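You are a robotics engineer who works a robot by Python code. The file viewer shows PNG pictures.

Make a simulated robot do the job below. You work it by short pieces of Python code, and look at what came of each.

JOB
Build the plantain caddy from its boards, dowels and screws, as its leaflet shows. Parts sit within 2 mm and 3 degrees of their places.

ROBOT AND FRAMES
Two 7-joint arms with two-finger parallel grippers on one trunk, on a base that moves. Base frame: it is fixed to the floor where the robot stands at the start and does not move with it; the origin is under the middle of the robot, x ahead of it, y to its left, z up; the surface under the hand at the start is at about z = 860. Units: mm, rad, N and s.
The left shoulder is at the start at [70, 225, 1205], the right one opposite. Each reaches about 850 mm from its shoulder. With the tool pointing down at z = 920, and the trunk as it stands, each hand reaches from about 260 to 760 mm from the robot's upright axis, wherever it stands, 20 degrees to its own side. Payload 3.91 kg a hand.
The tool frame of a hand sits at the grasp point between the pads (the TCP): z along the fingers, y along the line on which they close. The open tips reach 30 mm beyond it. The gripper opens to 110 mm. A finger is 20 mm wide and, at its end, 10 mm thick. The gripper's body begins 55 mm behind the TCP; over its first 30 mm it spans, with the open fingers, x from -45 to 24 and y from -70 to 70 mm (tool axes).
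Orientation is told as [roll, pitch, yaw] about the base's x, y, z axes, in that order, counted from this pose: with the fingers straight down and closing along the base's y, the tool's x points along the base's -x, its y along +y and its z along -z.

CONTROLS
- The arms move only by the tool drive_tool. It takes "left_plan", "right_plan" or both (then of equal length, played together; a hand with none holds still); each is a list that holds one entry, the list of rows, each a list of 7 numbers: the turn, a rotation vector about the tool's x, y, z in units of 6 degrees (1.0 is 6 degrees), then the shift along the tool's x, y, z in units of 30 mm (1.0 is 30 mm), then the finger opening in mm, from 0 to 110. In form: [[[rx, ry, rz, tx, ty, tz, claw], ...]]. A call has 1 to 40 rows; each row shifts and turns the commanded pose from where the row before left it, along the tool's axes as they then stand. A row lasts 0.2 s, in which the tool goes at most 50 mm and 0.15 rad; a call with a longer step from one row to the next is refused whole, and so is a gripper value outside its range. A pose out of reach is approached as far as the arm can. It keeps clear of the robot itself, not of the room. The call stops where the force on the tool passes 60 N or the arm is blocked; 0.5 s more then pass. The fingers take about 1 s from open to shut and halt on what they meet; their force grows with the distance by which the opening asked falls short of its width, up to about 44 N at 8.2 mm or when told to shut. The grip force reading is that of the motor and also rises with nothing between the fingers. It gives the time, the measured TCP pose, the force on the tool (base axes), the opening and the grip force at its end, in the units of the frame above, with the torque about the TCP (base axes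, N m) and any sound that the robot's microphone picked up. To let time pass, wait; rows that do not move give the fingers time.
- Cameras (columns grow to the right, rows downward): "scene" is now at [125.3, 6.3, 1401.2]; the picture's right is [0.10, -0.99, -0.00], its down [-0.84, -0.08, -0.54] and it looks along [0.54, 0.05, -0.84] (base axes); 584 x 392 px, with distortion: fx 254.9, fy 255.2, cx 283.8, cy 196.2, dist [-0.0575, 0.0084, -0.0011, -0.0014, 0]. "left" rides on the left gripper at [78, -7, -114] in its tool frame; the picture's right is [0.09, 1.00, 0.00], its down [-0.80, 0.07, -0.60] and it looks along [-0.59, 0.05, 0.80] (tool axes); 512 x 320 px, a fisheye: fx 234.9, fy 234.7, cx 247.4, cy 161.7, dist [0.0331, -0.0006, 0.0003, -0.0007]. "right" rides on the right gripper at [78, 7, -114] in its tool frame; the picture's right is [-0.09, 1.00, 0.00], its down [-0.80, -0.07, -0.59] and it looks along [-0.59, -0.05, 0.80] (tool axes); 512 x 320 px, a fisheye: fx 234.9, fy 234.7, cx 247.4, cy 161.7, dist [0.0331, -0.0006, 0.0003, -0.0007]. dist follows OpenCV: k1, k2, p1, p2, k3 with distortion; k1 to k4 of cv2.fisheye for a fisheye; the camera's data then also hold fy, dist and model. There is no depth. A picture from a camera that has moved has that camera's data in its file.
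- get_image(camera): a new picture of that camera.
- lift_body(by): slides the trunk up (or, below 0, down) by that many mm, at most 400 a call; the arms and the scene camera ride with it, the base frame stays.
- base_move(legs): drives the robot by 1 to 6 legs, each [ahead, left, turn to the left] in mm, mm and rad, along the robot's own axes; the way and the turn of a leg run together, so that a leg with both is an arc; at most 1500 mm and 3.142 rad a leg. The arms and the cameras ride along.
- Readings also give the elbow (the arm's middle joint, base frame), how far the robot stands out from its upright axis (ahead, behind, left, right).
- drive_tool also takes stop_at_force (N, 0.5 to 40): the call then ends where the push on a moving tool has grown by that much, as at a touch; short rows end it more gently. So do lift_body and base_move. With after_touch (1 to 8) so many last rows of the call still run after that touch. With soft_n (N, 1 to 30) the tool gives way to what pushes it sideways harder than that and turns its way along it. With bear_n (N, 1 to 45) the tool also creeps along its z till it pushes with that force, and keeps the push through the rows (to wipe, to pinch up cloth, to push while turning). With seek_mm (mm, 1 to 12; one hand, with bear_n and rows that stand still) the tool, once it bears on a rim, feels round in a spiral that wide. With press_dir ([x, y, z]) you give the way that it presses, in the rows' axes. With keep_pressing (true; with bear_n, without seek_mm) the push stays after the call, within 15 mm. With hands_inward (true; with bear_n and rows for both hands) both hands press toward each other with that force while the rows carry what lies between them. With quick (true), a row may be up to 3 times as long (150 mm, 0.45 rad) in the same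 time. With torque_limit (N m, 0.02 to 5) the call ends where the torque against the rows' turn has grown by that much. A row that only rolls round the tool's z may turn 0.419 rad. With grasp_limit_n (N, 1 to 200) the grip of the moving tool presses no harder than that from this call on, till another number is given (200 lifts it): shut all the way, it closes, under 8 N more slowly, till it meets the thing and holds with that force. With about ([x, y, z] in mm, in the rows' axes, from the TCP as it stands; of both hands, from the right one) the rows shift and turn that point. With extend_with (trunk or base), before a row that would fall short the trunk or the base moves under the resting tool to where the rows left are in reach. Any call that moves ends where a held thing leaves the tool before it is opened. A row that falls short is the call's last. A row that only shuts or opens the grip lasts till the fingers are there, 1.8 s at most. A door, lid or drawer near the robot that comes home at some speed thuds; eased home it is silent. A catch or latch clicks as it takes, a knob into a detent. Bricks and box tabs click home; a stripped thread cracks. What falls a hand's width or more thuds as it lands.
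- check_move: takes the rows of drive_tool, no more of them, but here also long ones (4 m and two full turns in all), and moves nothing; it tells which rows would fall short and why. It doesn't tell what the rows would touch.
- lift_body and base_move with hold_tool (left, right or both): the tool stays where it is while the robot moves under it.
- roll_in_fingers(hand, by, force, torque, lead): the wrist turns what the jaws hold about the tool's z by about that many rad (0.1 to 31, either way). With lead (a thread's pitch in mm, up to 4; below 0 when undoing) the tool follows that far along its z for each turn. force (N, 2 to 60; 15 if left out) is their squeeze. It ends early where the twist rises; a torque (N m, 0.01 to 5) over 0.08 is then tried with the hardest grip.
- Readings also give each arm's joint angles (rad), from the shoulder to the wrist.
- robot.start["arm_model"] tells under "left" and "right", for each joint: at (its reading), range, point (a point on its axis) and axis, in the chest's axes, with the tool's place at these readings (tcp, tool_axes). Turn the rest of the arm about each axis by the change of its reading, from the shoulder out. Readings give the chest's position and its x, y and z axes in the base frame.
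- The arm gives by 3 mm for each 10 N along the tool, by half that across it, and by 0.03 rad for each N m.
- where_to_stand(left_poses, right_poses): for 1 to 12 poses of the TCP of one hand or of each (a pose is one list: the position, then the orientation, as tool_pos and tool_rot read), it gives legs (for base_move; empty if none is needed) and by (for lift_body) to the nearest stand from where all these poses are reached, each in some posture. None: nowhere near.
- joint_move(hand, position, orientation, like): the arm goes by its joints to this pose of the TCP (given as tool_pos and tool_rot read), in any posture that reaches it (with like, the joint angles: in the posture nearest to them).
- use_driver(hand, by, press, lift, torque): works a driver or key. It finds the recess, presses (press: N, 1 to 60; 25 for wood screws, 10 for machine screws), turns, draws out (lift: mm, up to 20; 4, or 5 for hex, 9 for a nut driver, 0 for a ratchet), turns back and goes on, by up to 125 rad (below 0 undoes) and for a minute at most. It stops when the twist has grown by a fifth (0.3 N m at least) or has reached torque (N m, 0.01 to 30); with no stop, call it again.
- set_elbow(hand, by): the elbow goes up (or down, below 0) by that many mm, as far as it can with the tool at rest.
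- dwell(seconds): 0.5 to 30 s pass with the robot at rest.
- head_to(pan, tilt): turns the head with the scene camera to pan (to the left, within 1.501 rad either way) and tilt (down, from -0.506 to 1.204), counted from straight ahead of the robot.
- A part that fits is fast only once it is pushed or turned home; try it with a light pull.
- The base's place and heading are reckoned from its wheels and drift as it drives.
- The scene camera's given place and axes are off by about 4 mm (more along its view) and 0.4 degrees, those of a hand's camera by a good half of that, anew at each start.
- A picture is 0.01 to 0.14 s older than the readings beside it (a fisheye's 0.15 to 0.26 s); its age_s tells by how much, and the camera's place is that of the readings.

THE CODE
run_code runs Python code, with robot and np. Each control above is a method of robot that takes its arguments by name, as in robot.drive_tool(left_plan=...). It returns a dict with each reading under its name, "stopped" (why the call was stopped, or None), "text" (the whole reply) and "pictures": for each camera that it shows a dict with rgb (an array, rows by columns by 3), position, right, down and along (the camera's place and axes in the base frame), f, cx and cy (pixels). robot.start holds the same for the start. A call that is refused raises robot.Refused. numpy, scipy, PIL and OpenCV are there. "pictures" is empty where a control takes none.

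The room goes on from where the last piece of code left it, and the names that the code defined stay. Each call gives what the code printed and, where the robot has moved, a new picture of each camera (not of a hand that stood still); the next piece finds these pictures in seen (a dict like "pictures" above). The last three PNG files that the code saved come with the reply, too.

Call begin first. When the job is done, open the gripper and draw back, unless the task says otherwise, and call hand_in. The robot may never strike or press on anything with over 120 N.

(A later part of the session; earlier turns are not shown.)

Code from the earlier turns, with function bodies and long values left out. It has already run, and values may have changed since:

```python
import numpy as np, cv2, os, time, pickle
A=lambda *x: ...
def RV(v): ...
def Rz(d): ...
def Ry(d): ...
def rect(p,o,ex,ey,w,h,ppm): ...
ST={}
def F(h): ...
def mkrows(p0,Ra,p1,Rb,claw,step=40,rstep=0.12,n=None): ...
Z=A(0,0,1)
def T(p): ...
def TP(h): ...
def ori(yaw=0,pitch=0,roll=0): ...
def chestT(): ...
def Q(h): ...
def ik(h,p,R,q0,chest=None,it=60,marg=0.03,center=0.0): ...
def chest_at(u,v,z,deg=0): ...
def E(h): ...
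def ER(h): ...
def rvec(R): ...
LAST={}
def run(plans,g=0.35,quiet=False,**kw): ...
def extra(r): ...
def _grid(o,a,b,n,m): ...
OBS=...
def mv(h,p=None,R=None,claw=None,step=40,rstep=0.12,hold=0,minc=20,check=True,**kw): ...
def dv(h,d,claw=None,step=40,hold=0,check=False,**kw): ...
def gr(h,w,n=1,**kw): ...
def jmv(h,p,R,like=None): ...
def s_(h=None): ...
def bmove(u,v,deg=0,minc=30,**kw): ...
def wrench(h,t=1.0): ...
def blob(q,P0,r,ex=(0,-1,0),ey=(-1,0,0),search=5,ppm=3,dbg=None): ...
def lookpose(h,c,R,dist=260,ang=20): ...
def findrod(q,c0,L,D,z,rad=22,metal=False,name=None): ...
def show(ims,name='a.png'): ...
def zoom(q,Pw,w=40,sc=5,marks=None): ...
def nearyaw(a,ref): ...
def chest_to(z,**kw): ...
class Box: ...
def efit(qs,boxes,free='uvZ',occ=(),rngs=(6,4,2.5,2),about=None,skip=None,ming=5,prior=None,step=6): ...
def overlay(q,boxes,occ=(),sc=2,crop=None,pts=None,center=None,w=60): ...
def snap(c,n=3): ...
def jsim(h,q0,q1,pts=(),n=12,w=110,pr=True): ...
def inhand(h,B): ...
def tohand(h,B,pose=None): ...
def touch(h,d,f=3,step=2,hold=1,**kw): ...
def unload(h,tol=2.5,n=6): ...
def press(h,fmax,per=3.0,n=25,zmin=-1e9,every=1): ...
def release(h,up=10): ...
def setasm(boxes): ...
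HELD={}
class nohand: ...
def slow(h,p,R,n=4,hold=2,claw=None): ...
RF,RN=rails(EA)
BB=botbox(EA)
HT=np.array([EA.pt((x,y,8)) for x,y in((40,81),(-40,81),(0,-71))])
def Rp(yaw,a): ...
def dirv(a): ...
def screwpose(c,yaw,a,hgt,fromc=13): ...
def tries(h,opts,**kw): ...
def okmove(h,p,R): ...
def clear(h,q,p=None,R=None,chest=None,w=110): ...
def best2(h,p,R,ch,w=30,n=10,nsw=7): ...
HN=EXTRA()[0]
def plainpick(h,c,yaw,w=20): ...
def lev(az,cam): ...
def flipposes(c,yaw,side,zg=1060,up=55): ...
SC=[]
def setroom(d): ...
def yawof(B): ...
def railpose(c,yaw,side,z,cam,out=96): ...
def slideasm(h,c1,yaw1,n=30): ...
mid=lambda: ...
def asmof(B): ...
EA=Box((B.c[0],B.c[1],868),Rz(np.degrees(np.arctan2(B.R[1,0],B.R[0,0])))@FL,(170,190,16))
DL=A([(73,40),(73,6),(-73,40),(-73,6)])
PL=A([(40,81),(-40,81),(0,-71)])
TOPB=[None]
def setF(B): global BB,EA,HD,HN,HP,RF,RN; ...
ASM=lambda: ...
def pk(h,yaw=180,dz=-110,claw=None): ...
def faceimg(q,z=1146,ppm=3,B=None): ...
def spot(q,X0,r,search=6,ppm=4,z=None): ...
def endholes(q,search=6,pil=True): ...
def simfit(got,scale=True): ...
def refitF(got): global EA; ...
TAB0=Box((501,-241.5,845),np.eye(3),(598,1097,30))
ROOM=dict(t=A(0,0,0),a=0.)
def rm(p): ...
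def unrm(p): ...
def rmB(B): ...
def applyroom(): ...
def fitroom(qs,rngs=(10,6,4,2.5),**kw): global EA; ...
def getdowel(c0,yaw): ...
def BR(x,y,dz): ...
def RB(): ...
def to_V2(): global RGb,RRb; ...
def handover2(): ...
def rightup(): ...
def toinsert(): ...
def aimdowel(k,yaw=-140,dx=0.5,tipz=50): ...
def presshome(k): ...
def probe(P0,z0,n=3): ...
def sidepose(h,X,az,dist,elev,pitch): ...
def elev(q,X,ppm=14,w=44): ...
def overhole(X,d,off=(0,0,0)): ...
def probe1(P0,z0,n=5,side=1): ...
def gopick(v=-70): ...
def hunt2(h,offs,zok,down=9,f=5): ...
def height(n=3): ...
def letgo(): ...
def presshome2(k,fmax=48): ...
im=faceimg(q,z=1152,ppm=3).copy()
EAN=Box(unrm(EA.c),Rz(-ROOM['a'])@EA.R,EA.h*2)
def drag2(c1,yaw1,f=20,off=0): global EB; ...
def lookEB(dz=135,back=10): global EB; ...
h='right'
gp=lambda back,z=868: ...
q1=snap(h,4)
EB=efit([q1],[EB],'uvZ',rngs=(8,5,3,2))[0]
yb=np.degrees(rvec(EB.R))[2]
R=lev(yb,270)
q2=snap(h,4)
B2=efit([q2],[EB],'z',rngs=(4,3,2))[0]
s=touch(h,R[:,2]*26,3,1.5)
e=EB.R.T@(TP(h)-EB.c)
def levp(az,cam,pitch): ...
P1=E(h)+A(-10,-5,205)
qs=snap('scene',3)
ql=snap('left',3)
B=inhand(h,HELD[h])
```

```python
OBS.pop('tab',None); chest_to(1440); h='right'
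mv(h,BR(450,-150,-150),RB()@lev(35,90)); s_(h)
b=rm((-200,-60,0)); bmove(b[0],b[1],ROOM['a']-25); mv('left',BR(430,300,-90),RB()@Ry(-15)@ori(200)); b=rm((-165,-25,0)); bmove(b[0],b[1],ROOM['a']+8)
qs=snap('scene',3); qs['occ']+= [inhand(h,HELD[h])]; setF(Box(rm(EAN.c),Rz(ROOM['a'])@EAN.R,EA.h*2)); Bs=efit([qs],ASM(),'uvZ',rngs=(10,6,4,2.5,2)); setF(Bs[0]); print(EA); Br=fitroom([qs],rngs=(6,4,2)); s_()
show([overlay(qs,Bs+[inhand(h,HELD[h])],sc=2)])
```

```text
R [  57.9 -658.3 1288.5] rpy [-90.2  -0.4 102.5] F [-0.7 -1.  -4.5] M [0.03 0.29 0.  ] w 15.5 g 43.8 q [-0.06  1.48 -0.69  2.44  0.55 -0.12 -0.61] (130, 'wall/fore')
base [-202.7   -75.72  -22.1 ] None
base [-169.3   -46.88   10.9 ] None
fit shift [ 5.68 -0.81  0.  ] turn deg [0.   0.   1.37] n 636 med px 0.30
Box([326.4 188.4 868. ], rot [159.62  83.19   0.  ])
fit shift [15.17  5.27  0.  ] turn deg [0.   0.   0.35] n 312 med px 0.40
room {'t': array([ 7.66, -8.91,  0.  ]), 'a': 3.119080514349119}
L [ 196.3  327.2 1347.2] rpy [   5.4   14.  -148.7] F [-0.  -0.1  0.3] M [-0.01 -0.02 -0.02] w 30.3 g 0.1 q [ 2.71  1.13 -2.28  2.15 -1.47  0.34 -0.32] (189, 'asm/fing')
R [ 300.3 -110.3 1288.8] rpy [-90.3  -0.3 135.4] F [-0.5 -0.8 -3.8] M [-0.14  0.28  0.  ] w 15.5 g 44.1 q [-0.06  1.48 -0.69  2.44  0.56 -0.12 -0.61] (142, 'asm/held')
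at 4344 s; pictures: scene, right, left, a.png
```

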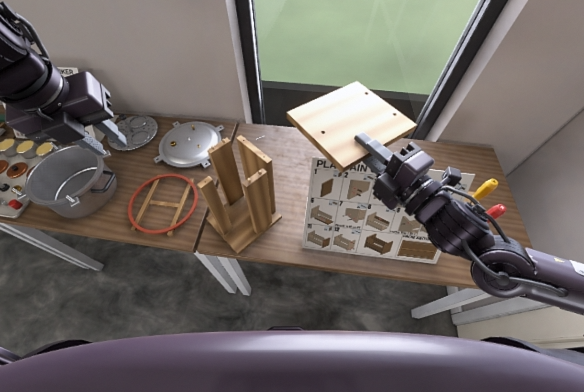

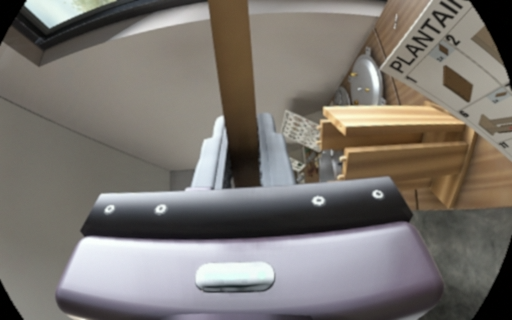

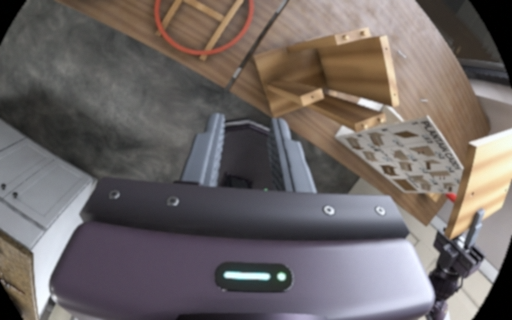

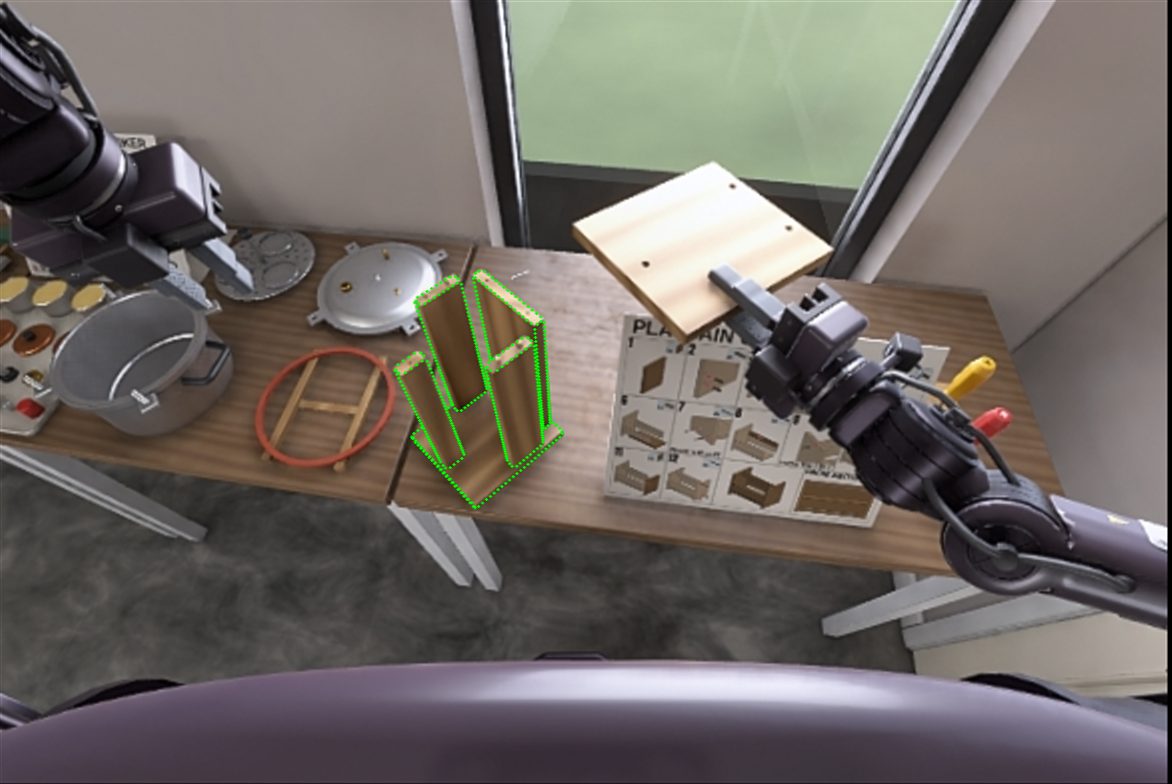

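```python
azx=np.degrees(np.arctan2(EA.R[1,0],EA.R[0,0])); c=A(EA.c[0],EA.c[1],1160)
opts=[(lookpose('left',c,Rp(y,-a),dist=275,ang=a),Rp(y,-a)) for y,a in ((azx+180,19),(azx+90,19))]
for p,R in opts: print(p.round(),okmove('left',p,R)[0],best2('left',p,R,chestT(),w=110,n=4))
tries('left',opts,claw=110,hold=5); s_('left')
def toponly(bi,l): return abs(l[0])>134
qA=snap('left',8); print(RF.R.T@Z,RF.h)
sk=lambda bi,l: (Bx[bi].pt(l)[2]<1140)
Bx=[RF,RN]; B1=efit([qA],Bx,'uvZz',rngs=(6,4,2.5,2),skip=sk,step=3,occ=[BB,HN]); show([overlay(qA,B1,sc=3.5,crop=(120,0,380,190))])
```

```text
[ 311.  154. 1302.] True [(0.28, (116, 'asm/fing'), [2.4, 0.2, -2.3, 1.8, -1.1, 0.5, 0.6])]
[ 292.  204. 1302.] True [(0.37, (118, 'asm/fing'), [2.4, 0.8, -2.2, 2.0, -1.0, 0.4, -1.2])]
L [ 309.3  153.4 1304. ] rpy [  -0.1   18.8 -125.1] F [-0.6  0.3 -0.3] M [-0.01  0.    0.01] w 109.7 g 0.0 q [ 2.33  0.26 -2.14  1.76 -1.31  0.38  0.54] (118, 'asm/fing')
[-1.  0.  0.] [135.  32.   8.]
fit shift [ 2.67  2.94 -1.66] turn deg [ 0.    0.   -0.68] n 107 med px 0.22
at 4348 s; pictures: scene, left, a.png
```

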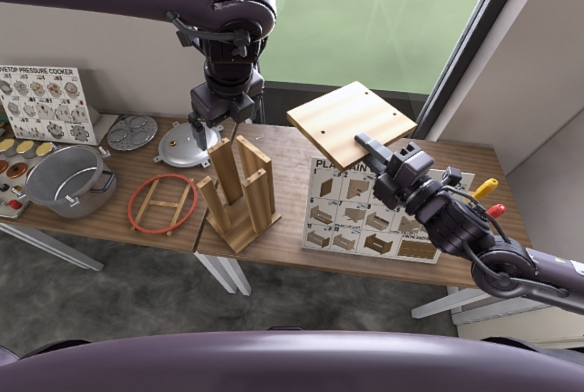

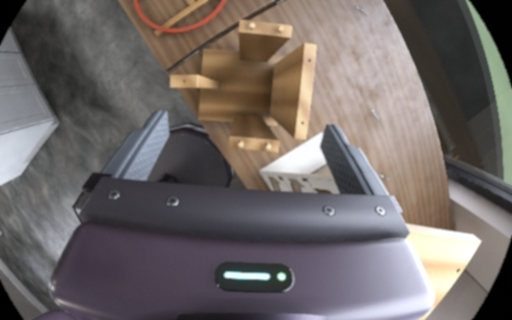

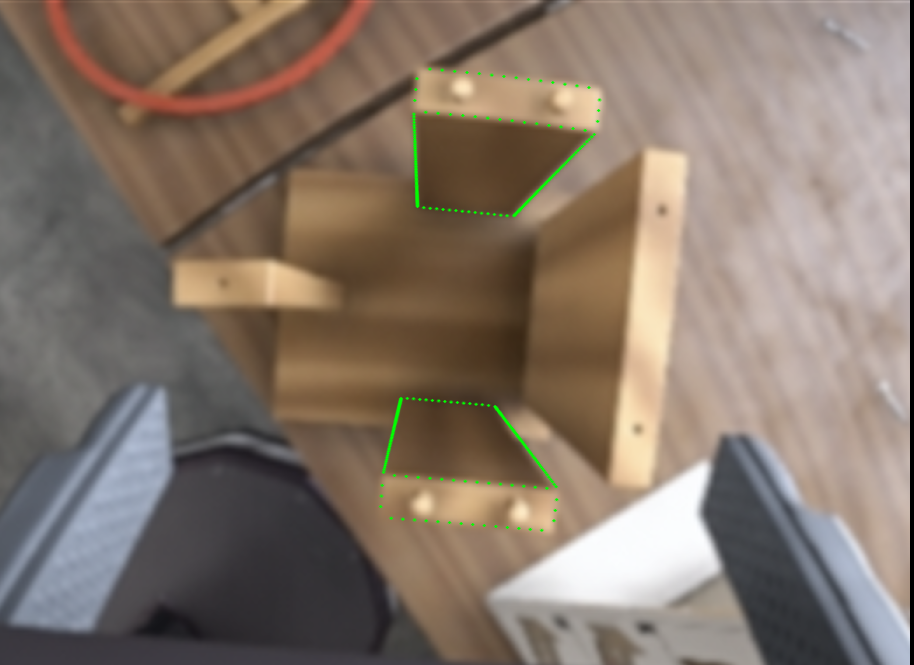

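```python
mvB=lambda B0,B1,X: Box(B1.c+B1.R@B0.R.T@(X.c-B0.c),B1.R@B0.R.T@X.R,X.h*2)
TG=mvB(RF,B1[0],EA); dzA=TG.c[2]-868; print(TG)
def bright(q,X0,r=3.6,ppm=5):
    H=8; ex,ey=TG.R[:,0],TG.R[:,1]; im=rect(q,X0-H*ex-H*ey,ex,ey,2*H,2*H,ppm).astype(np.float32); g=im[...,1]*.5+im[...,2]*.5; yy,xx=np.mgrid[:g.shape[0],:g.shape[0]]/ppm-H; c=A(0,0)
    for it in range(5):
        d=np.hypot(xx-c[0],yy-c[1]); bg=np.median(g[(d>5)&(d<7)]); w=np.clip((g-bg)/(g[d<3].max()-bg)-.4,0,.4)*(d<5.5); c=A((w*xx).sum(),(w*yy).sum())/w.sum()
    return c
for x,y in DL: print('dowel',(x,y),bright(qA,TG.pt((x,y,-287))).round(2))
for x,y in PL: X,sc=spot(qA,TG.pt((x,y,-278)),1.6,4); print('pilot',(x,y),(TG.R.T@(X-TG.pt((x,y,-278))))[:2].round(2),round(sc,2))
h='right'; print(HELD[h].R.round(2),inhand(h,HELD[h]).R.round(2),EA.R.round(2))
def handfor(B): R=B.R@HELD['right'].R.T; return B.c-R@HELD['right'].c,R
GO=Box((TG.c[0],TG.c[1],1146+8+30),TG.R,(170,190,16)); p,R=handfor(GO); print(p,np.degrees(rvec(R@ER(h).T)))
mv(h,p-R[:,2]*110+A(0,0,25),R,rstep=.08); mv(h,p,R,step=20,hold=5,minc=10); s_(h)
def snapA(n=6):
    q=snap('left',n)
    for k in('position','right','down','along'): q[k]=qA[k]
    return q
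qB=snapA(); Bm=efit([qB],[inhand(h,HELD[h])],'uvZz',rngs=(8,5,3,2),step=3)[0]; print(TG.R.T@(Bm.c-GO.c),np.degrees(rvec(Bm.R@GO.R.T)))
show([overlay(qB,[Bm],sc=3.5,crop=(120,0,380,190))])
```

```text
Box([329.2 191.6 866.3], rot [160.12  82.24   0.  ])
dowel (np.float64(73.0), np.float64(40.0)) [0.83 3.25]
dowel (np.float64(73.0), np.float64(6.0)) [-0.19  1.02]
dowel (np.float64(-73.0), np.float64(40.0)) [0.05 1.33]
dowel (np.float64(-73.0), np.float64(6.0)) [0.22 0.57]
pilot (np.float64(40.0), np.float64(81.0)) [0.08 0.28] 0.22
pilot (np.float64(-40.0), np.float64(81.0)) [0.13 1.02] 0.21
pilot (np.float64(0.0), np.float64(-71.0)) [0.31 0.79] 0.13
[[-0.  1. -0.]
 [-0.  0.  1.]
 [ 1.  0.  0.]] [[ 0.7   0.71  0.  ]
 [ 0.71 -0.7   0.01]
 [ 0.01 -0.01 -1.  ]] [[ 0.57  0.82  0.  ]
 [ 0.82 -0.57  0.  ]
 [ 0.    0.   -1.  ]]
[ 262.07  146.17 1184.64] [-0.45 -0.02  8.88]
R [ 261.8  147.5 1183.9] rpy [-89.8  -0.2 144.2] F [ 1.3  0.1 -4.3] M [-0.15  0.23  0.01] w 15.5 g 44.1 q [ 0.17  0.4  -1.04  1.94  0.29 -0.2  -1.27] (20, 'asm/held')
fit shift [-3.27 -2.59  1.18] turn deg [ 0.    0.   -1.14] n 160 med px 0.09
[-3.71 -1.47 -0.82] [ 0.01  0.1  -1.16]
at 4352 s; pictures: scene, right, a.png
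```

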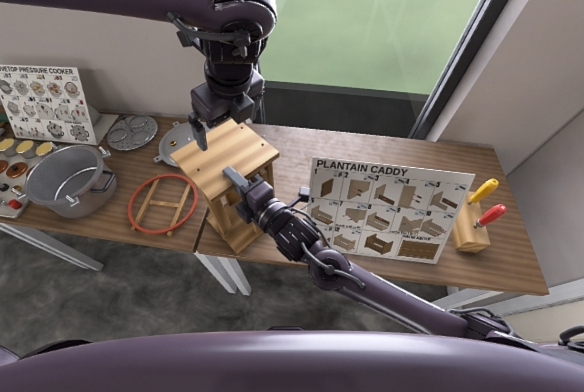

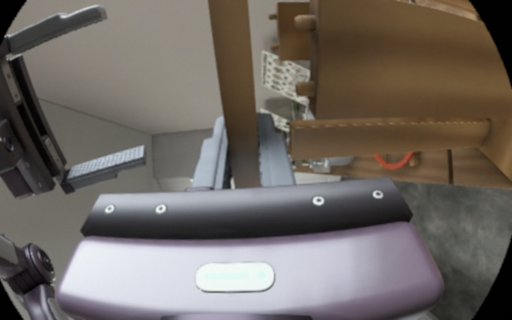

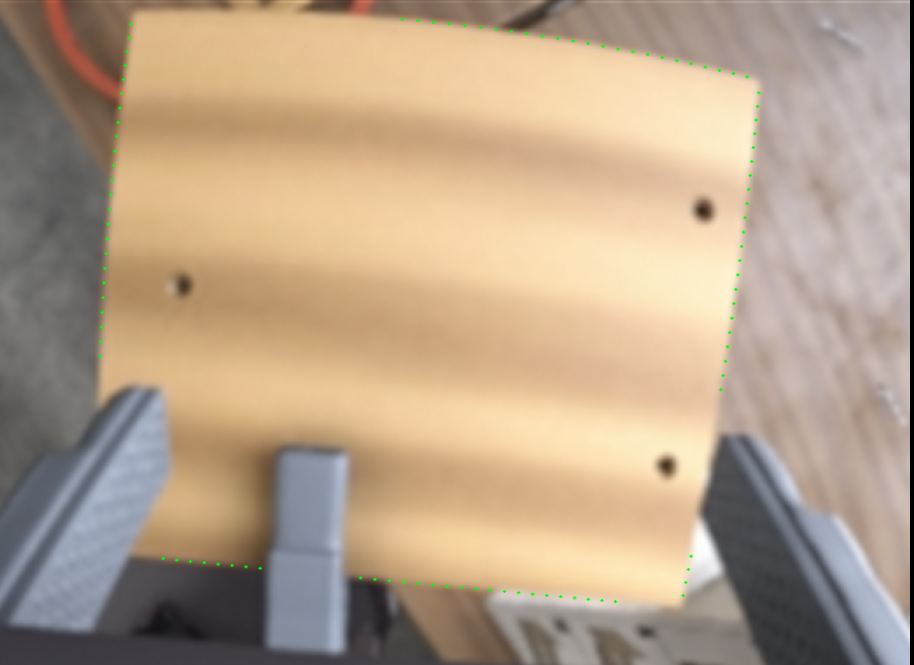

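```python
def corr(Bm,zc,bias=(0,0.2)):
    """move the hand so that the measured board comes over the target"""
    h='right'; dyaw=np.degrees(rvec(TG.R@Bm.R.T))[2]; Q_=Rz(dyaw); tgt=TG.c+TG.R@A(bias[0],bias[1],0); p=E(h); Bh=inhand(h,HELD[h])
    p1=Bm.c+Q_@(p-Bm.c)+A(tgt[0]-Bm.c[0],tgt[1]-Bm.c[1],0); p1[2]=p[2]+zc-Bh.c[2]; slow(h,p1,Q_@ER(h),n=6,hold=4)
def measB(B0):
    qB=snapA(8); Bm=efit([qB],[B0],'uvZz',rngs=(5,3,2),step=3)[0]; print('  off',(TG.R.T@(Bm.c-TG.c))[:2].round(2),'yaw %.2f'%np.degrees(rvec(Bm.R@TG.R.T))[2],'z %.1f'%(Bm.c[2]-dzA)); return Bm,qB
corr(Bm,1146+9+5+8); Bm,qB=measB(Box((TG.c[0],TG.c[1],1168),TG.R,(170,190,16)))
corr(Bm,1146+9+4+8); Bm,qB=measB(Bm); s_('right')
for x,y in PL: X,con,ro=blob(qB,Bm.pt((x,y,-8)),3.2,search=4); print((TG.R.T@(X-TG.pt((x,y,0))))[:2].round(2),round(con,2))
qr=snap('right',5); show([overlay(qB,[Bm],sc=2.6,crop=(120,0,380,190)),cv2.resize(qr['rgb'][:170,190:370],None,fx=3,fy=3,interpolation=cv2.INTER_CUBIC)])
```

```text
fit shift [-0.02 -0.47  2.25] turn deg [ 0.    0.   -0.18] n 195 med px 0.12
  off [-0.39  0.26] yaw -0.18 z 1171.9
fit shift [ 1.12  1.   -1.25] turn deg [0.   0.   0.45] n 188 med px 0.09
  off [1.08 0.59] yaw 0.27 z 1170.7
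R [ 267.   148.3 1168.8] rpy [-89.8   0.2 145.6] F [-0.1 -0.2 -3.7] M [-0.19  0.23  0.01] w 15.5 g 44.3 q [ 0.18  0.41 -1.04  1.89  0.26 -0.15 -1.24] (3, 'asm/held')
[1.57 0.75] 0.64
[1.86 1.23] 0.59
[1.36 1.8 ] 0.48
at 4356 s; pictures: scene, right, a.png
```

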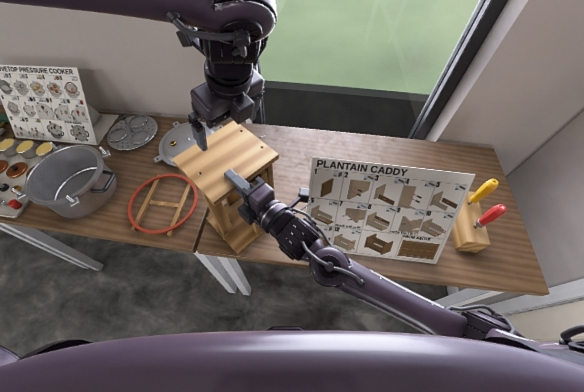

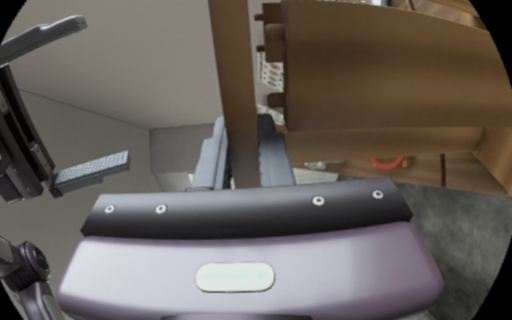

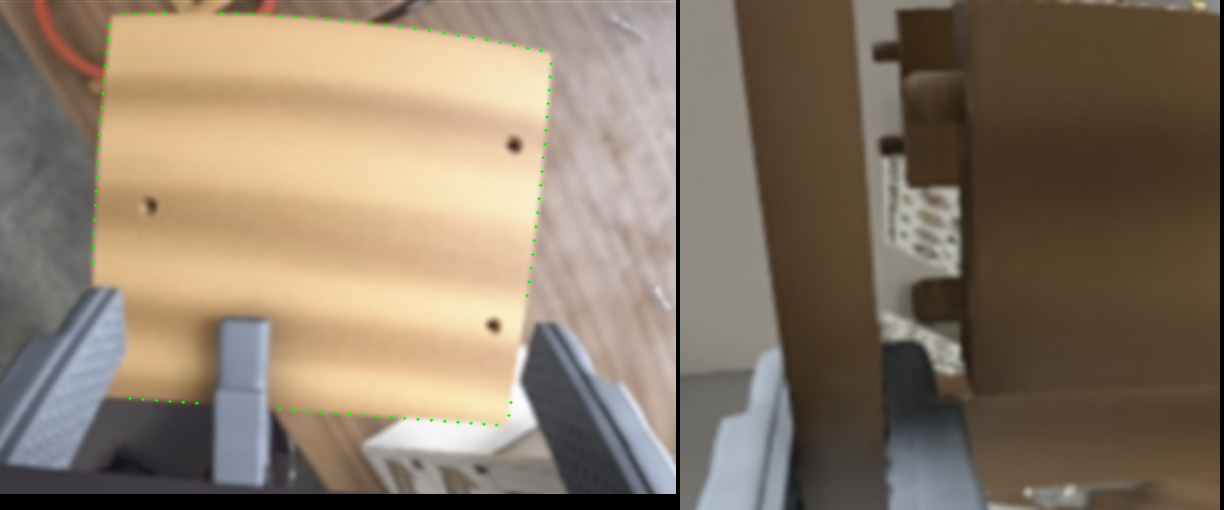

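```python
h='right'; Bh=inhand(h,HELD[h]); Q_=RV(TG.R[:,1]*np.radians(0.55)); print((Q_@TG.R[:,0])[2])
slow(h,E(h)+A(0,0,-4.0),Q_@ER(h),n=3,hold=3)
def refine(n=6,tol=.45,ytol=.2):
    global Bm,qB
    for i in range(n):
        Bm,qB=measB(Bm); o=(TG.R.T@(Bm.c-TG.c))[:2]-A(0,.2); y=np.degrees(rvec(Bm.R@TG.R.T))[2]
        if np.linalg.norm(o)<tol and abs(y)<ytol: return True
        Q_=Rz(-y*.8); p=E(h); p1=Bm.c+Q_@(p-Bm.c)-TG.R@A(o[0],o[1],0)*.8; run({h:mkrows(p,ER(h),p1,Q_@ER(h),0,n=2)+[[0,0,0,0,0,0,0]]*3},g=0)
    return False
print(refine()); s_(h); qr=snap('right',5); show([cv2.resize(qr['rgb'][:170,190:370],None,fx=4,fy=4,interpolation=cv2.INTER_CUBIC)])
```

```text
0.009599163462400166
fit shift [-0.37  0.45 -3.07] turn deg [ 0.  0. -0.] n 195 med px 0.10
  off [1.23 0.03] yaw 0.27 z 1167.6
fit shift [-0.59 -0.01  0.16] turn deg [0. 0. 0.] n 195 med px 0.11
  off [ 0.87 -0.44] yaw 0.27 z 1167.7
fit shift [ 0.09 -1.12 -0.11] turn deg [ 0.    0.   -0.52] n 195 med px 0.11
  off [0.02 0.28] yaw -0.25 z 1167.6
fit shift [-0.45 -1.02  0.19] turn deg [ 0.    0.   -0.02] n 196 med px 0.10
  off [-1.07  0.51] yaw -0.27 z 1167.8
fit shift [0.13 1.51 0.08] turn deg [0.   0.   0.51] n 195 med px 0.09
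  off [ 0.23 -0.26] yaw 0.24 z 1167.9
fit shift [ 0.87 -0.65  0.32] turn deg [0.   0.   0.02] n 196 med px 0.09
  off [0.21 0.82] yaw 0.26 z 1168.2
False
R [ 265.7  147.5 1165.7] rpy [-90.5  -0.1 145.1] F [-1.  -0.5 -3.6] M [-0.17  0.24 -0.01] w 15.5 g 43.9 q [ 0.17  0.4  -1.05  1.88  0.28 -0.13 -1.25] (1, 'asm/held')
at 4364 s; pictures: scene, right, a.png
```

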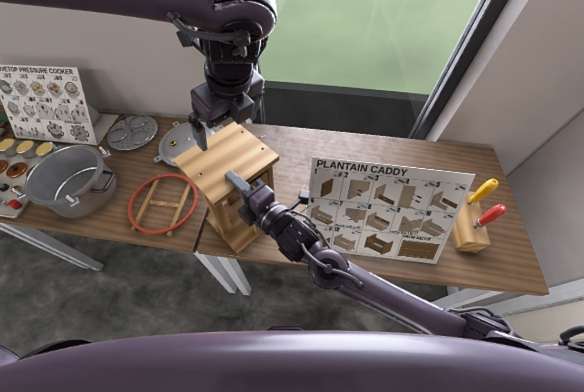

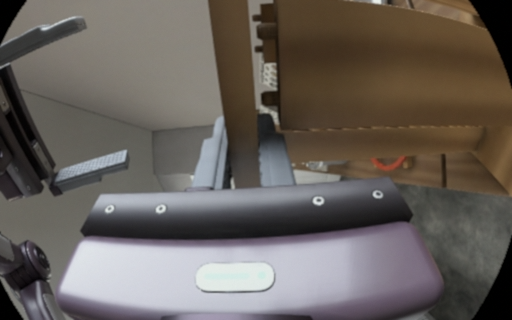

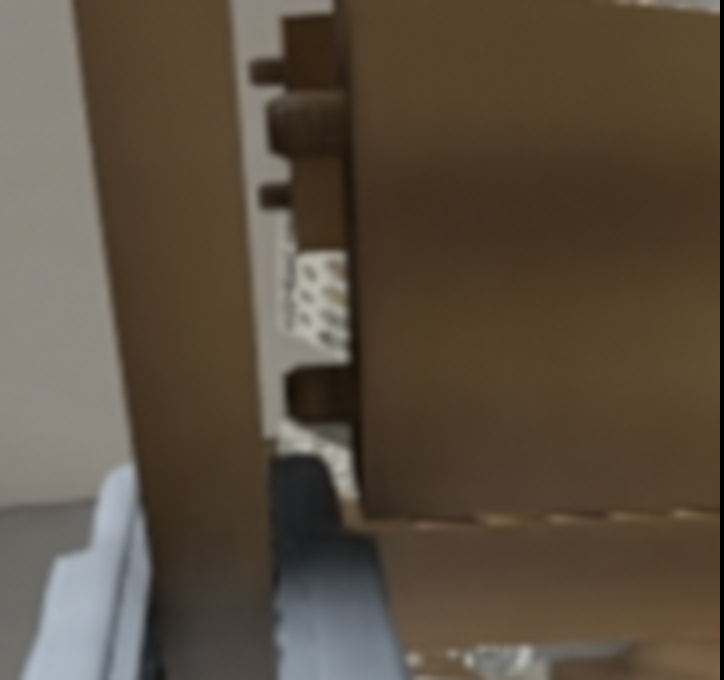

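```python
def lowerB(n,fmax=8,dz=1.0):
    h='right'
    for i in range(n):
        f=T(F(h)); d=A(np.clip(f[0]*.15,-.5,.5)*(abs(f[0])>1.5),np.clip(f[1]*.15,-.5,.5)*(abs(f[1])>1.5),-dz)
        r=run({h:mkrows(E(h),ER(h),E(h)+d,ER(h),0,n=1)+[[0,0,0,0,0,0,0]]*3},g=0); f=T(F(h))
        print('%.1f'%TP(h)[2],(TG.R.T@f*A(1,1,-1)).round(1),(TG.R.T@T(ST[h+'_moment'])).round(2))
        if f[2]>fmax: break
lowerB(10,fmax=5); Bm,qB=measB(Bm.moved((0,0,-5))); qr=snap('right',5); show([cv2.resize(qr['rgb'][:170,190:370],None,fx=4,fy=4,interpolation=cv2.INTER_CUBIC)])
```

```text
1164.7 [ 0.1 -0.5 -3.5] [ 0.08 -0.25  0.02]
1165.0 [-1.2 -0.6 -2.9] [ 0.08 -0.25  0.  ]
1162.4 [ 0.   0.  -3.6] [ 0.09 -0.26  0.02]
1161.8 [-1.6  0.2 -2.4] [ 0.12 -0.23  0.  ]
1161.3 [-2.2 -0.5 -3.9] [ 0.07 -0.24  0.  ]
1159.1 [-2.7 -0.4 -1.5] [ 0.01 -0.32  0.06]
1158.7 [-2.5  1.1  2. ] [-0.17 -0.34  0.2 ]
1158.5 [-1.5  0.2  3.5] [-0.13 -0.34  0.03]
1158.2 [-0.9  0.   5. ] [-0.11 -0.34  0.03]
1157.4 [-0.2 -0.8  5.9] [-0.15 -0.29  0.05]
fit shift [-1.   -1.05 -1.54] turn deg [ 0.    0.   -0.56] n 200 med px 0.10
  off [-1.23  0.62] yaw -0.30 z 1161.7
at 4373 s; pictures: scene, right, a.png
```

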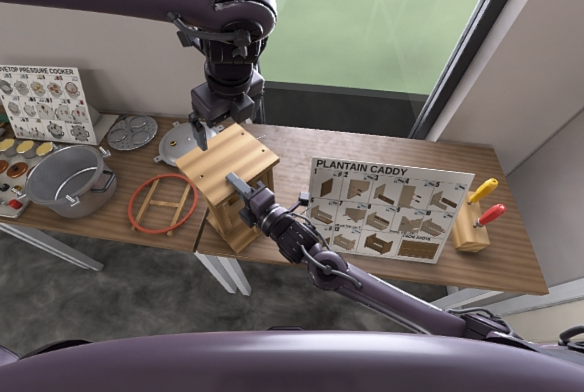

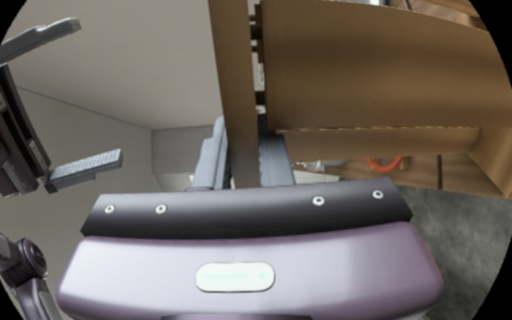

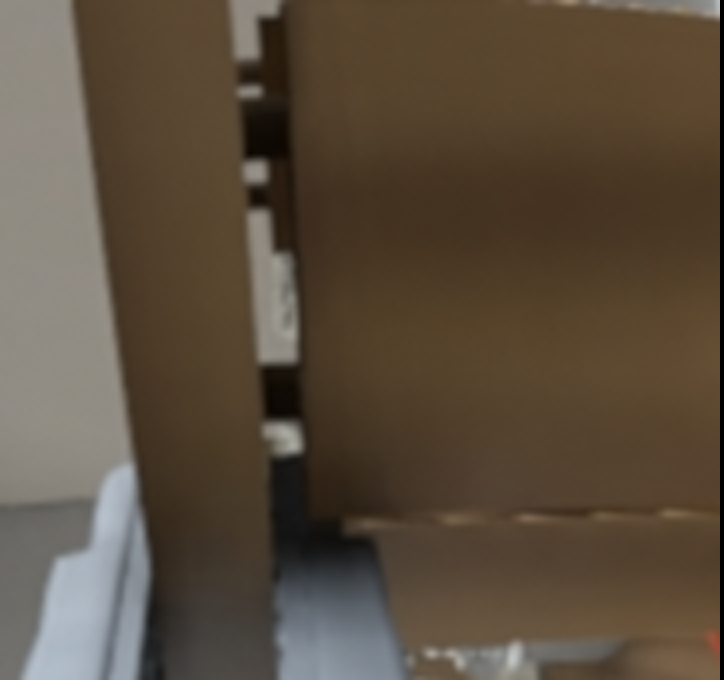

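```python
setF(Box((TG.c[0]+TG.R[0,0]*-1,TG.c[1]+TG.R[1,0]*-1,868),TG.R,EA.h*2)); azx=np.degrees(np.arctan2(EA.R[1,0],EA.R[0,0])); RV_=ori(azx+180)
def onB(x,y,z): p=EA.pt((x,y,0)); return A(p[0],p[1],z)
with nohand():
    mv('left',onB(45,23,1260),RV_,claw=24); mv('left',onB(45,23,1168+30+8),RV_,step=12,hold=2)
s=touch('left',(0,0,-14),3,1); print(bool(s),TP('left')[2]-30); press('left',12,per=1.5,n=8)
h='right'; unload(h,tol=3,n=2); gr(h,30,3); mv(h,E(h)-ER(h)[:,2]*55,None,step=8,hold=2,check=False); HELD['right']=None; s_()
def gapview():
    qr=snap('right',5); return cv2.resize(qr['rgb'][:150,200:330],None,fx=4,fy=4,interpolation=cv2.INTER_CUBIC)
show([gapview()])
```

```text
True 1167.0
1196.6 [-0. -1.  4.]; 1195.3 [-2. -0.  6.]; 1195.1 [-0.  0.  8.]; 1194.9 [-1.  1.  9.]; 1194.8 [-1.  1. 12.]; 1196.0 [-1.  2. 12.]; 1195.9 [-1.  3. 16.]; 
R [ 264.9  146.4 1157.2] rpy [-90.1   0.3 145. ] F [ 1.3 -0.8 -1.5] M [-0.25  0.45 -0.04] w 15.5 g 44.2 q [ 0.17  0.4  -1.05  1.87  0.28 -0.12 -1.25] (0, 'asm/held')
L [ 374.1  212.8 1195.6] rpy [  -0.1    0.1 -125.6] F [-0.3  1.8 14.1] M [-0.06  0.05 -0.04] w 23.5 g 0.1 q [ 1.96  0.33 -2.2   1.3  -1.19  0.48  0.13] (19, 'asm/fing')
R [ 232.1  100.8 1157.6] rpy [-90.6   0.5 145.2] F [-0.2 -0.  -0.4] M [-0.02 -0.   -0.02] w 30.6 g 0.0 q [ 0.06  0.56 -1.05  2.01  0.33 -0.07 -1.27] (23, 'asm/fing')
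at 4389 s; pictures: scene, right, left, a.png
```

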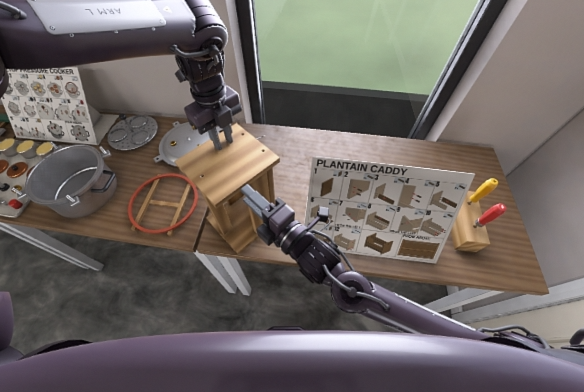

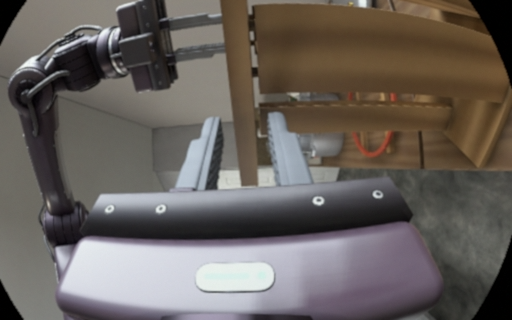

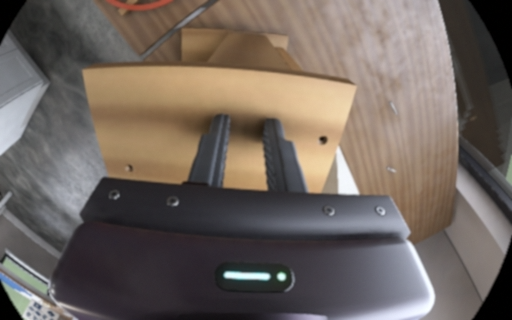

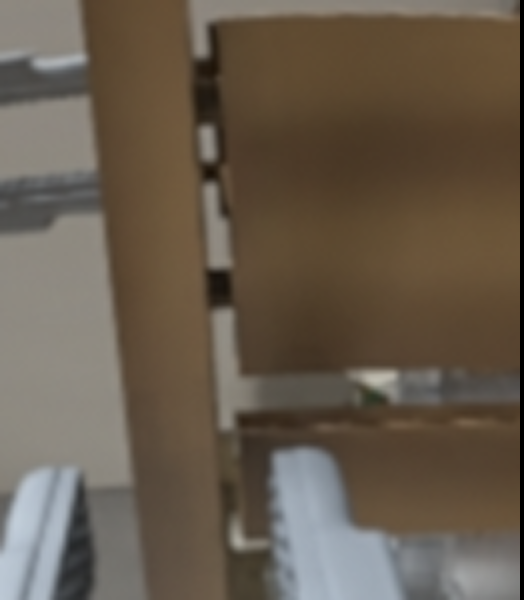

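```python
def pressat(x,y,f):
    h='left'; release(h,6)
    with nohand(): mv(h,onB(x,y,E(h)[2]),RV_,step=25,hold=2,check=False)
    touch(h,(0,0,-16),3,1.5); print('at',x,y,end=': '); press(h,f,per=3,every=4,n=20)
for x,f in((-62,24),(62,26),(-62,32),(62,33)): pressat(x,23,f)
show([gapview()])
```

```text
at -62 23: 1197.3 [1. 1. 6.]; 1195.3 [-1.  1. 23.]; 1194.8 [-2.  0. 26.]; 
at 62 23: 1195.8 [ 0. -0.  6.]; 1194.1 [-1.  2. 24.]; 1193.9 [ 0.  1. 27.]; 
at -62 23: 1193.9 [-1.  1.  6.]; 1193.9 [-4.  2. 32.]; 1194.1 [-1.  2. 33.]; 
at 62 23: 1194.1 [ 0. -1.  5.]; 1193.1 [-2.  3. 28.]; 1191.9 [-0.  2. 34.];
at 4435 s; pictures: scene, left, a.png
```

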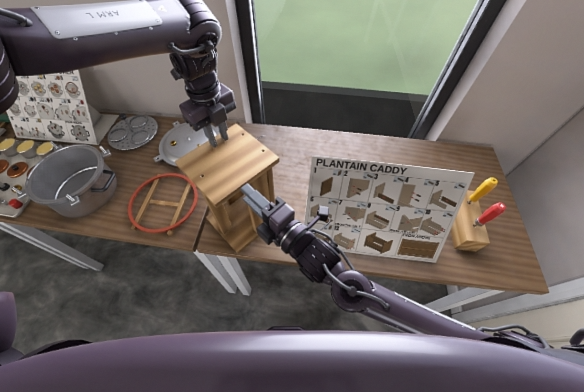

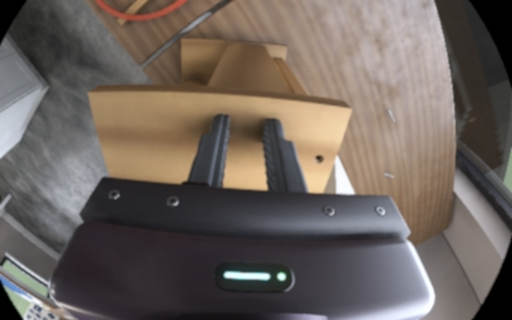

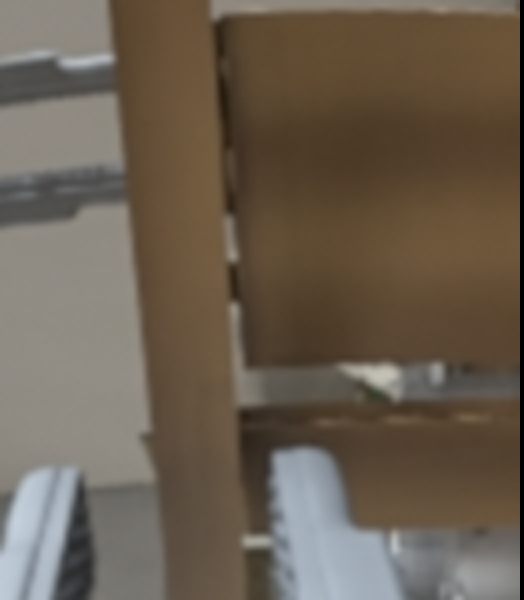

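```python
for x,f in((-64,41),(64,41),(-64,42)): pressat(x,23,f)
show([gapview()]); s_('left')
```

```text
at -64 23: 1192.5 [1. 2. 9.]; 1192.5 [-3.  2. 29.]; 1191.9 [-2.  1. 41.]; 1191.7 [-1.  1. 44.]; 
at 64 23: 1192.3 [-0. -0.  6.]; 1192.8 [-1.  2. 29.]; 1191.0 [-1.  3. 42.]; 
at -64 23: 1192.1 [-2. -0.  5.]; 1191.9 [-2.  3. 33.]; 1191.8 [ 0.  2. 44.]; 
L [ 307.9  125.2 1191.8] rpy [   0.2    0.4 -125.9] F [ 0.1  2.2 43.6] M [ 0.04  0.34 -0.1 ] w 23.4 g 0.0 q [ 1.92  0.35 -1.99  1.6  -1.26  0.31  0.41] (5, 'asm/fing')
at 4474 s; pictures: scene, left, a.png
```

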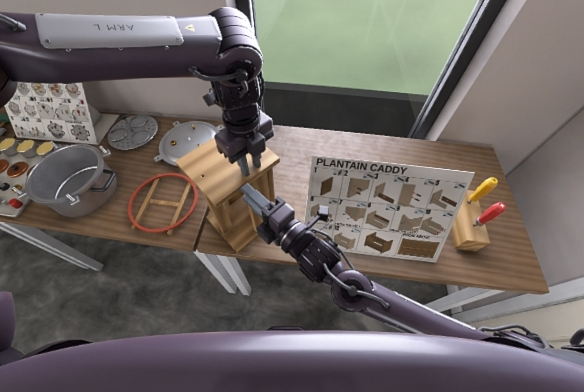

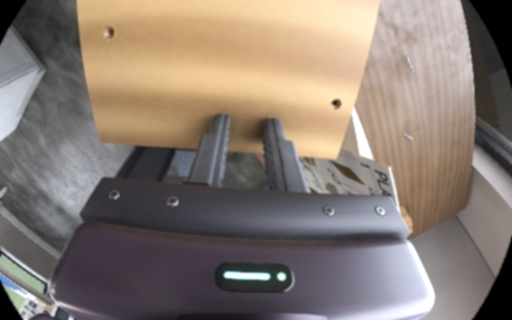

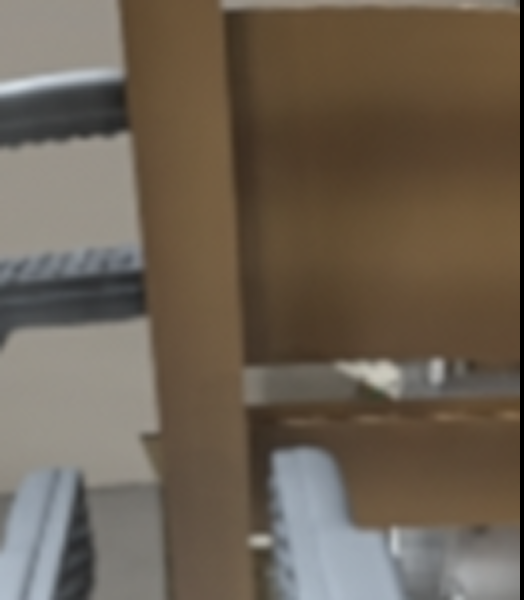

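```python
h='left'; release(h,10); dv(h,(0,0,40)); c=A(EA.c[0],EA.c[1],1160); R=Rp(azx+180,-19); mv(h,lookpose(h,c,R,dist=275,ang=19),R,claw=110,hold=5)
def setB(Bt):
    global HT
    TOPB[0]=Bt; setF(Box((Bt.c[0],Bt.c[1],868),Bt.R,Bt.h*2)); HT=np.array([Bt.pt((x,y,-8)) for x,y in PL])
    setasm(ASM()+[Box(HT[k]+A(0,0,13),np.eye(3),(9,9,26)) for k in SC])
q=snap(h,6); Bt=efit([q],[Box((EA.c[0],EA.c[1],1154),EA.R,(170,190,16))],'uvZ',rngs=(8,5,3,2),step=3)[0]; setB(Bt); print(Bt)
qs=snap('scene',3); qr=snap('right',4)
show([overlay(q,[Bt],sc=2.4,crop=(120,0,380,190)),overlay(qs,ASM(),center=EA.c+A(0,0,150),w=75,sc=3)]); s_()
```

```text
fit shift [0.37 0.34 0.  ] turn deg [ 0.    0.   -0.36] n 214 med px 0.13
Box([ 329.   191.1 1154. ], rot [160.37  81.74   0.  ])
L [ 310.2  156.1 1299.5] rpy [   0.    19.  -125.7] F [ 0.5 -0.7  0.1] M [-0.01  0.03 -0.03] w 109.6 g 0.1 q [ 2.35  0.25 -2.16  1.76 -1.28  0.39  0.54] (108, 'asm/fing')
R [ 233.2  100.4 1155.8] rpy [-90.6   0.3 145.1] F [ 0.4  0.4 -0.2] M [-0.01 -0.03  0.  ] w 30.6 g 0.1 q [ 0.06  0.56 -1.05  2.02  0.33 -0.07 -1.27] (18, 'asm/fing')
at 4479 s; pictures: scene, left, a.png
```

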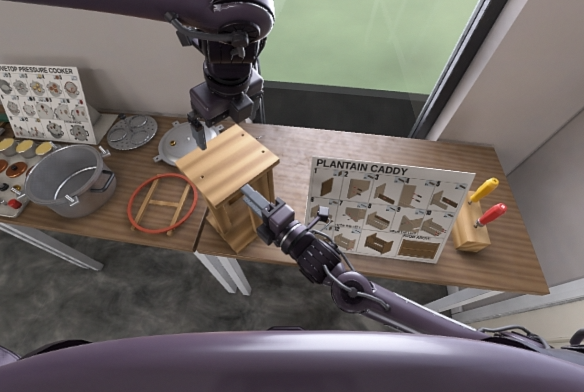

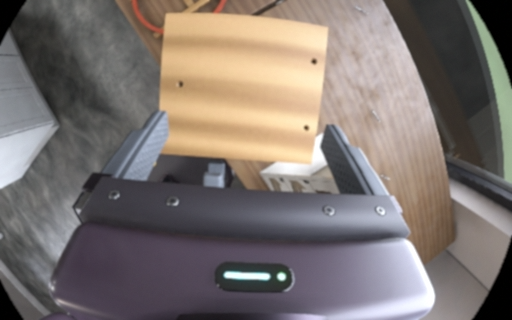

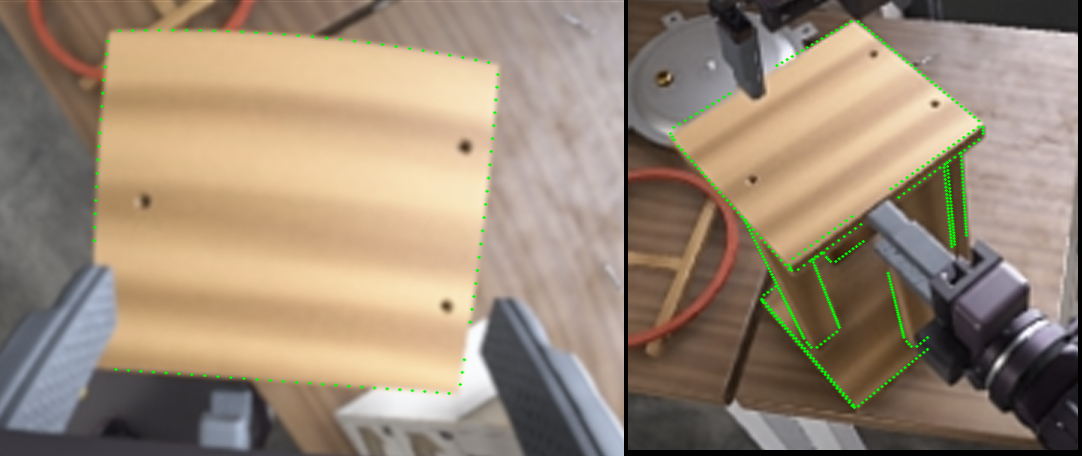

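```python
pk('left',200,claw=30); h='right'; mv(h,E(h)-ER(h)[:,2]*40,None,minc=10); mv(h,BR(430,-170,-150),RB()@lev(35,90))
p=BR(460,-240,-110); R=RB()@Ry(-15)@ori(200); qpk=A([2.52,0.93,-2.19,2.11,-1.34,0.31,-0.83]); print(jsim(h,Q(h),qpk,w=30)[0])
r=jmv(h,p,R,like=qpk); print(extra(r)); s_(h)
EAN=Box(unrm(EA.c),Rz(-ROOM['a'])@EA.R,EA.h*2); SW=[(A(606,-70,863),100),(A(560,-255,863),128),(A(715,196,863),129)]
for (c,az),bs in zip(SW,[((85,-150,1350,0),(85,-250,1350,0)),((85,-320,1350,0),(85,-330,1350,-15)),((85,-75,1400,-28),(85,-75,1400,-10))]):
    p,R=screwpose(rm(c),az-180+ROOM['a'],25,0)
    for b in bs: bb=rm((b[0],b[1],0)); print(c,b,best2('left',p,R,chest_at(bb[0],bb[1],b[2],b[3]+ROOM['a']),w=20,n=5))
```

```text
clear (118, 'asm/fing') lo [ 257. -290. 1225.] hi [ 372.    8. 1464.]
(118, 'asm/fing')

R [ 326.9 -196.2 1323.5] rpy [   5.2   13.9 -148.3] F [-0.4 -1.1  0.8] M [ 0.    0.   -0.01] w 30.6 g 0.1 q [ 2.54  0.92 -2.21  2.1  -1.32  0.32 -0.84] (184, 'leaf/fing')
[606. -70. 863.] (85, -150, 1350, 0) [(0.23, (51, 'asm/fore'), [1.5, 0.5, -2.3, 1.4, -0.4, 0.2, 1.2])]
[606. -70. 863.] (85, -250, 1350, 0) [(0.33, (47, 'asm/fore'), [1.5, 0.7, -2.2, 1.4, -0.5, 0.3, 1.0])]
[ 560. -255.  863.] (85, -320, 1350, 0) [(0.4, (33, 'leaf/cam'), [1.4, 0.6, -2.2, 1.7, -0.5, -0.3, 1.6])]
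[ 560. -255.  863.] (85, -330, 1350, -15) [(0.59, (33, 'leaf/cam'), [1.2, 1.1, -1.9, 1.9, -0.5, -0.4, 1.5])]
[715. 196. 863.] (85, -75, 1400, -28) [(1.1, (51, 'nb/cam'), [0.6, 1.4, -1.5, 1.3, -0.4, 0.3, 1.1])]
[715. 196. 863.] (85, -75, 1400, -10) [(0.78, (51, 'nb/cam'), [0.9, 0.9, -1.5, 1.0, -0.7, 0.2, 0.9])]
at 4490 s; pictures: scene, right, left
```

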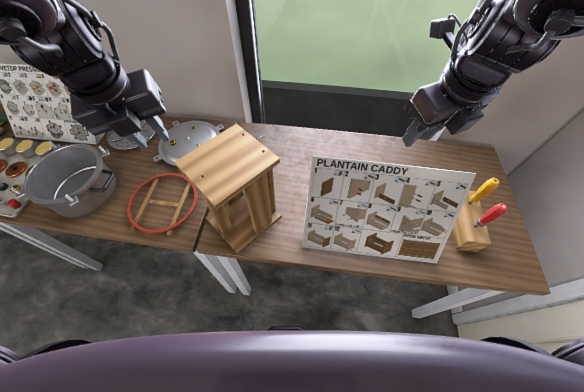

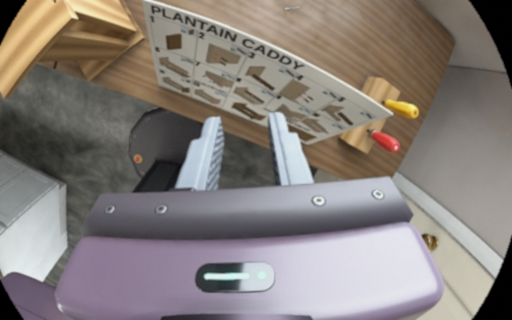

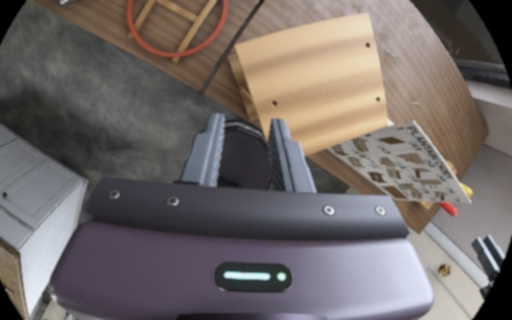

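```python
def goto(u,v,deg,fit=True):
    b=rm((u,v,0)); bmove(b[0],b[1],deg+ROOM['a']); qs=snap('scene',3); fitroom([qs],rngs=(8,5,3,2)); return qs
def screwends(q,c,az):
    """centre and head azimuth of a lying screw, from its brightness along the axis"""
    c2,a,sc=findrod(q,c,40,5,863,rad=14,metal=True); a=nearyaw(a,az); d=dirv(a); n=dirv(a+90); ppm=4
    im=rect(q,c2-d*32-n*10,d,n,64,20,ppm).astype(np.float32); s=(im[...,0]-im[...,2])/(im[...,0]+im[...,2]+1); g=np.log(im[...,2]+10)
    core=np.linalg.norm(im[30:50]-np.median(np.r_[im[:12],im[-12:]],axis=0)[None],axis=2).max(0); core=cv2.GaussianBlur(core[None],(0,0),2)[0]; th=np.median(core[60:200])*.5
    idx=np.where(core>th)[0]; t,hd=idx[0]/ppm-32,idx[-1]/ppm-32; print('screw',c2.round(1),a,round(sc,2),'ends',t,hd)
    return c2+d*(hd+t)/2,a,hd-t
def lookscrew(c0,az):
    h='left'; yaw=az-180
    p,R=screwpose(c0,yaw,25,55,25); 
    tries(h,[(A(p[0]-10,p[1]-10,1230),Rp(yaw-15,12)),(A(p[0]-30,p[1]-40,1230),Rp(yaw-25,15)),(A(p[0]-60,p[1]-40,1200),Ry(-12)@Rp(yaw-25,10))],claw=30)
    tries(h,[(A(p[0],p[1],1030),Rp(yaw,15)),(A(p[0]+25,p[1],1030),Rp(yaw-10,10))],minc=15); mv(h,p,R,hold=4,minc=12)
    q=snap(h,5); c,a,L=screwends(q,c0,az); print(c,a,L); return c,a,zoom(q,c,40,5,[c+dirv(a)*20,c-dirv(a)*20])
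qs=goto(80,-80,-26); chest_to(1410); c,a,im=lookscrew(rm(SW[2][0]),SW[2][1]+ROOM['a']); show([LAST['rod'],im])
```

```text
base [ 93.91 -83.03 -22.28] None
fit shift [-5.62 -6.05  0.  ] turn deg [ 0.    0.   -0.31] n 419 med px 0.30
room {'t': array([  3.21, -12.67,   0.  ]), 'a': 2.8125185588325516}
  no [ 679.  230. 1230.] reach: left hand would fall short: row 11, 12, 13, 14, 16 (row 11: joint 3, 5 at its end (1 is at the shoulder); short by 9.0 mm a
  no [ 659.  200. 1230.] reach: left hand would fall short: row 11, 12, 13, 14, 15, 16 (row 11: joint 3, 5 at its end (1 is at the shoulder); short by 5.0 
  no [ 629.  200. 1200.] reach: left hand would fall short: row 10, 11, 12, 13, 14, 15, 16 (row 10: joint 3, 5 at its end (1 is at the shoulder); short by 
Traceback (most recent call last):
  File "code373", line 16, in <module>
    qs=goto(80,-80,-26); chest_to(1410); c,a,im=lookscrew(rm(SW[2][0]),SW[2][1]+ROOM['a']); show([LAST['rod'],im])
                                                ~~~~~~~~~^^^^^^^^^^^^^^^^^^^^^^^^^^^^^^^^^
  File "code373", line 13, in lookscrew
    tries(h,[(A(p[0]-10,p[1]-10,1230),Rp(yaw-15,12)),(A(p[0]-30,p[1]-40,1230),Rp(yaw-25,15)),(A(p[0]-60,p[1]-40,1200),Ry(-12)@Rp(yaw-25,10))],claw=30)
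    ~~~~~^^^^^^^^^^^^^^^^^^^^^^^^^^^^^^^^^^^^^^^^^^^^^^^^^^^^^^^^^^^^^^^^^^^^^^^^^^^^^^^^^^^^^^^^^^^^^^^^^^^^^^^^^^^^^^^^^^^^^^^^^^^^^^^^^^^^^^^^^^^^^
  File "code161", line 7, in tries
    raise Abort('no option')
Abort: no option
at 4495 s; pictures: scene, right, left
```

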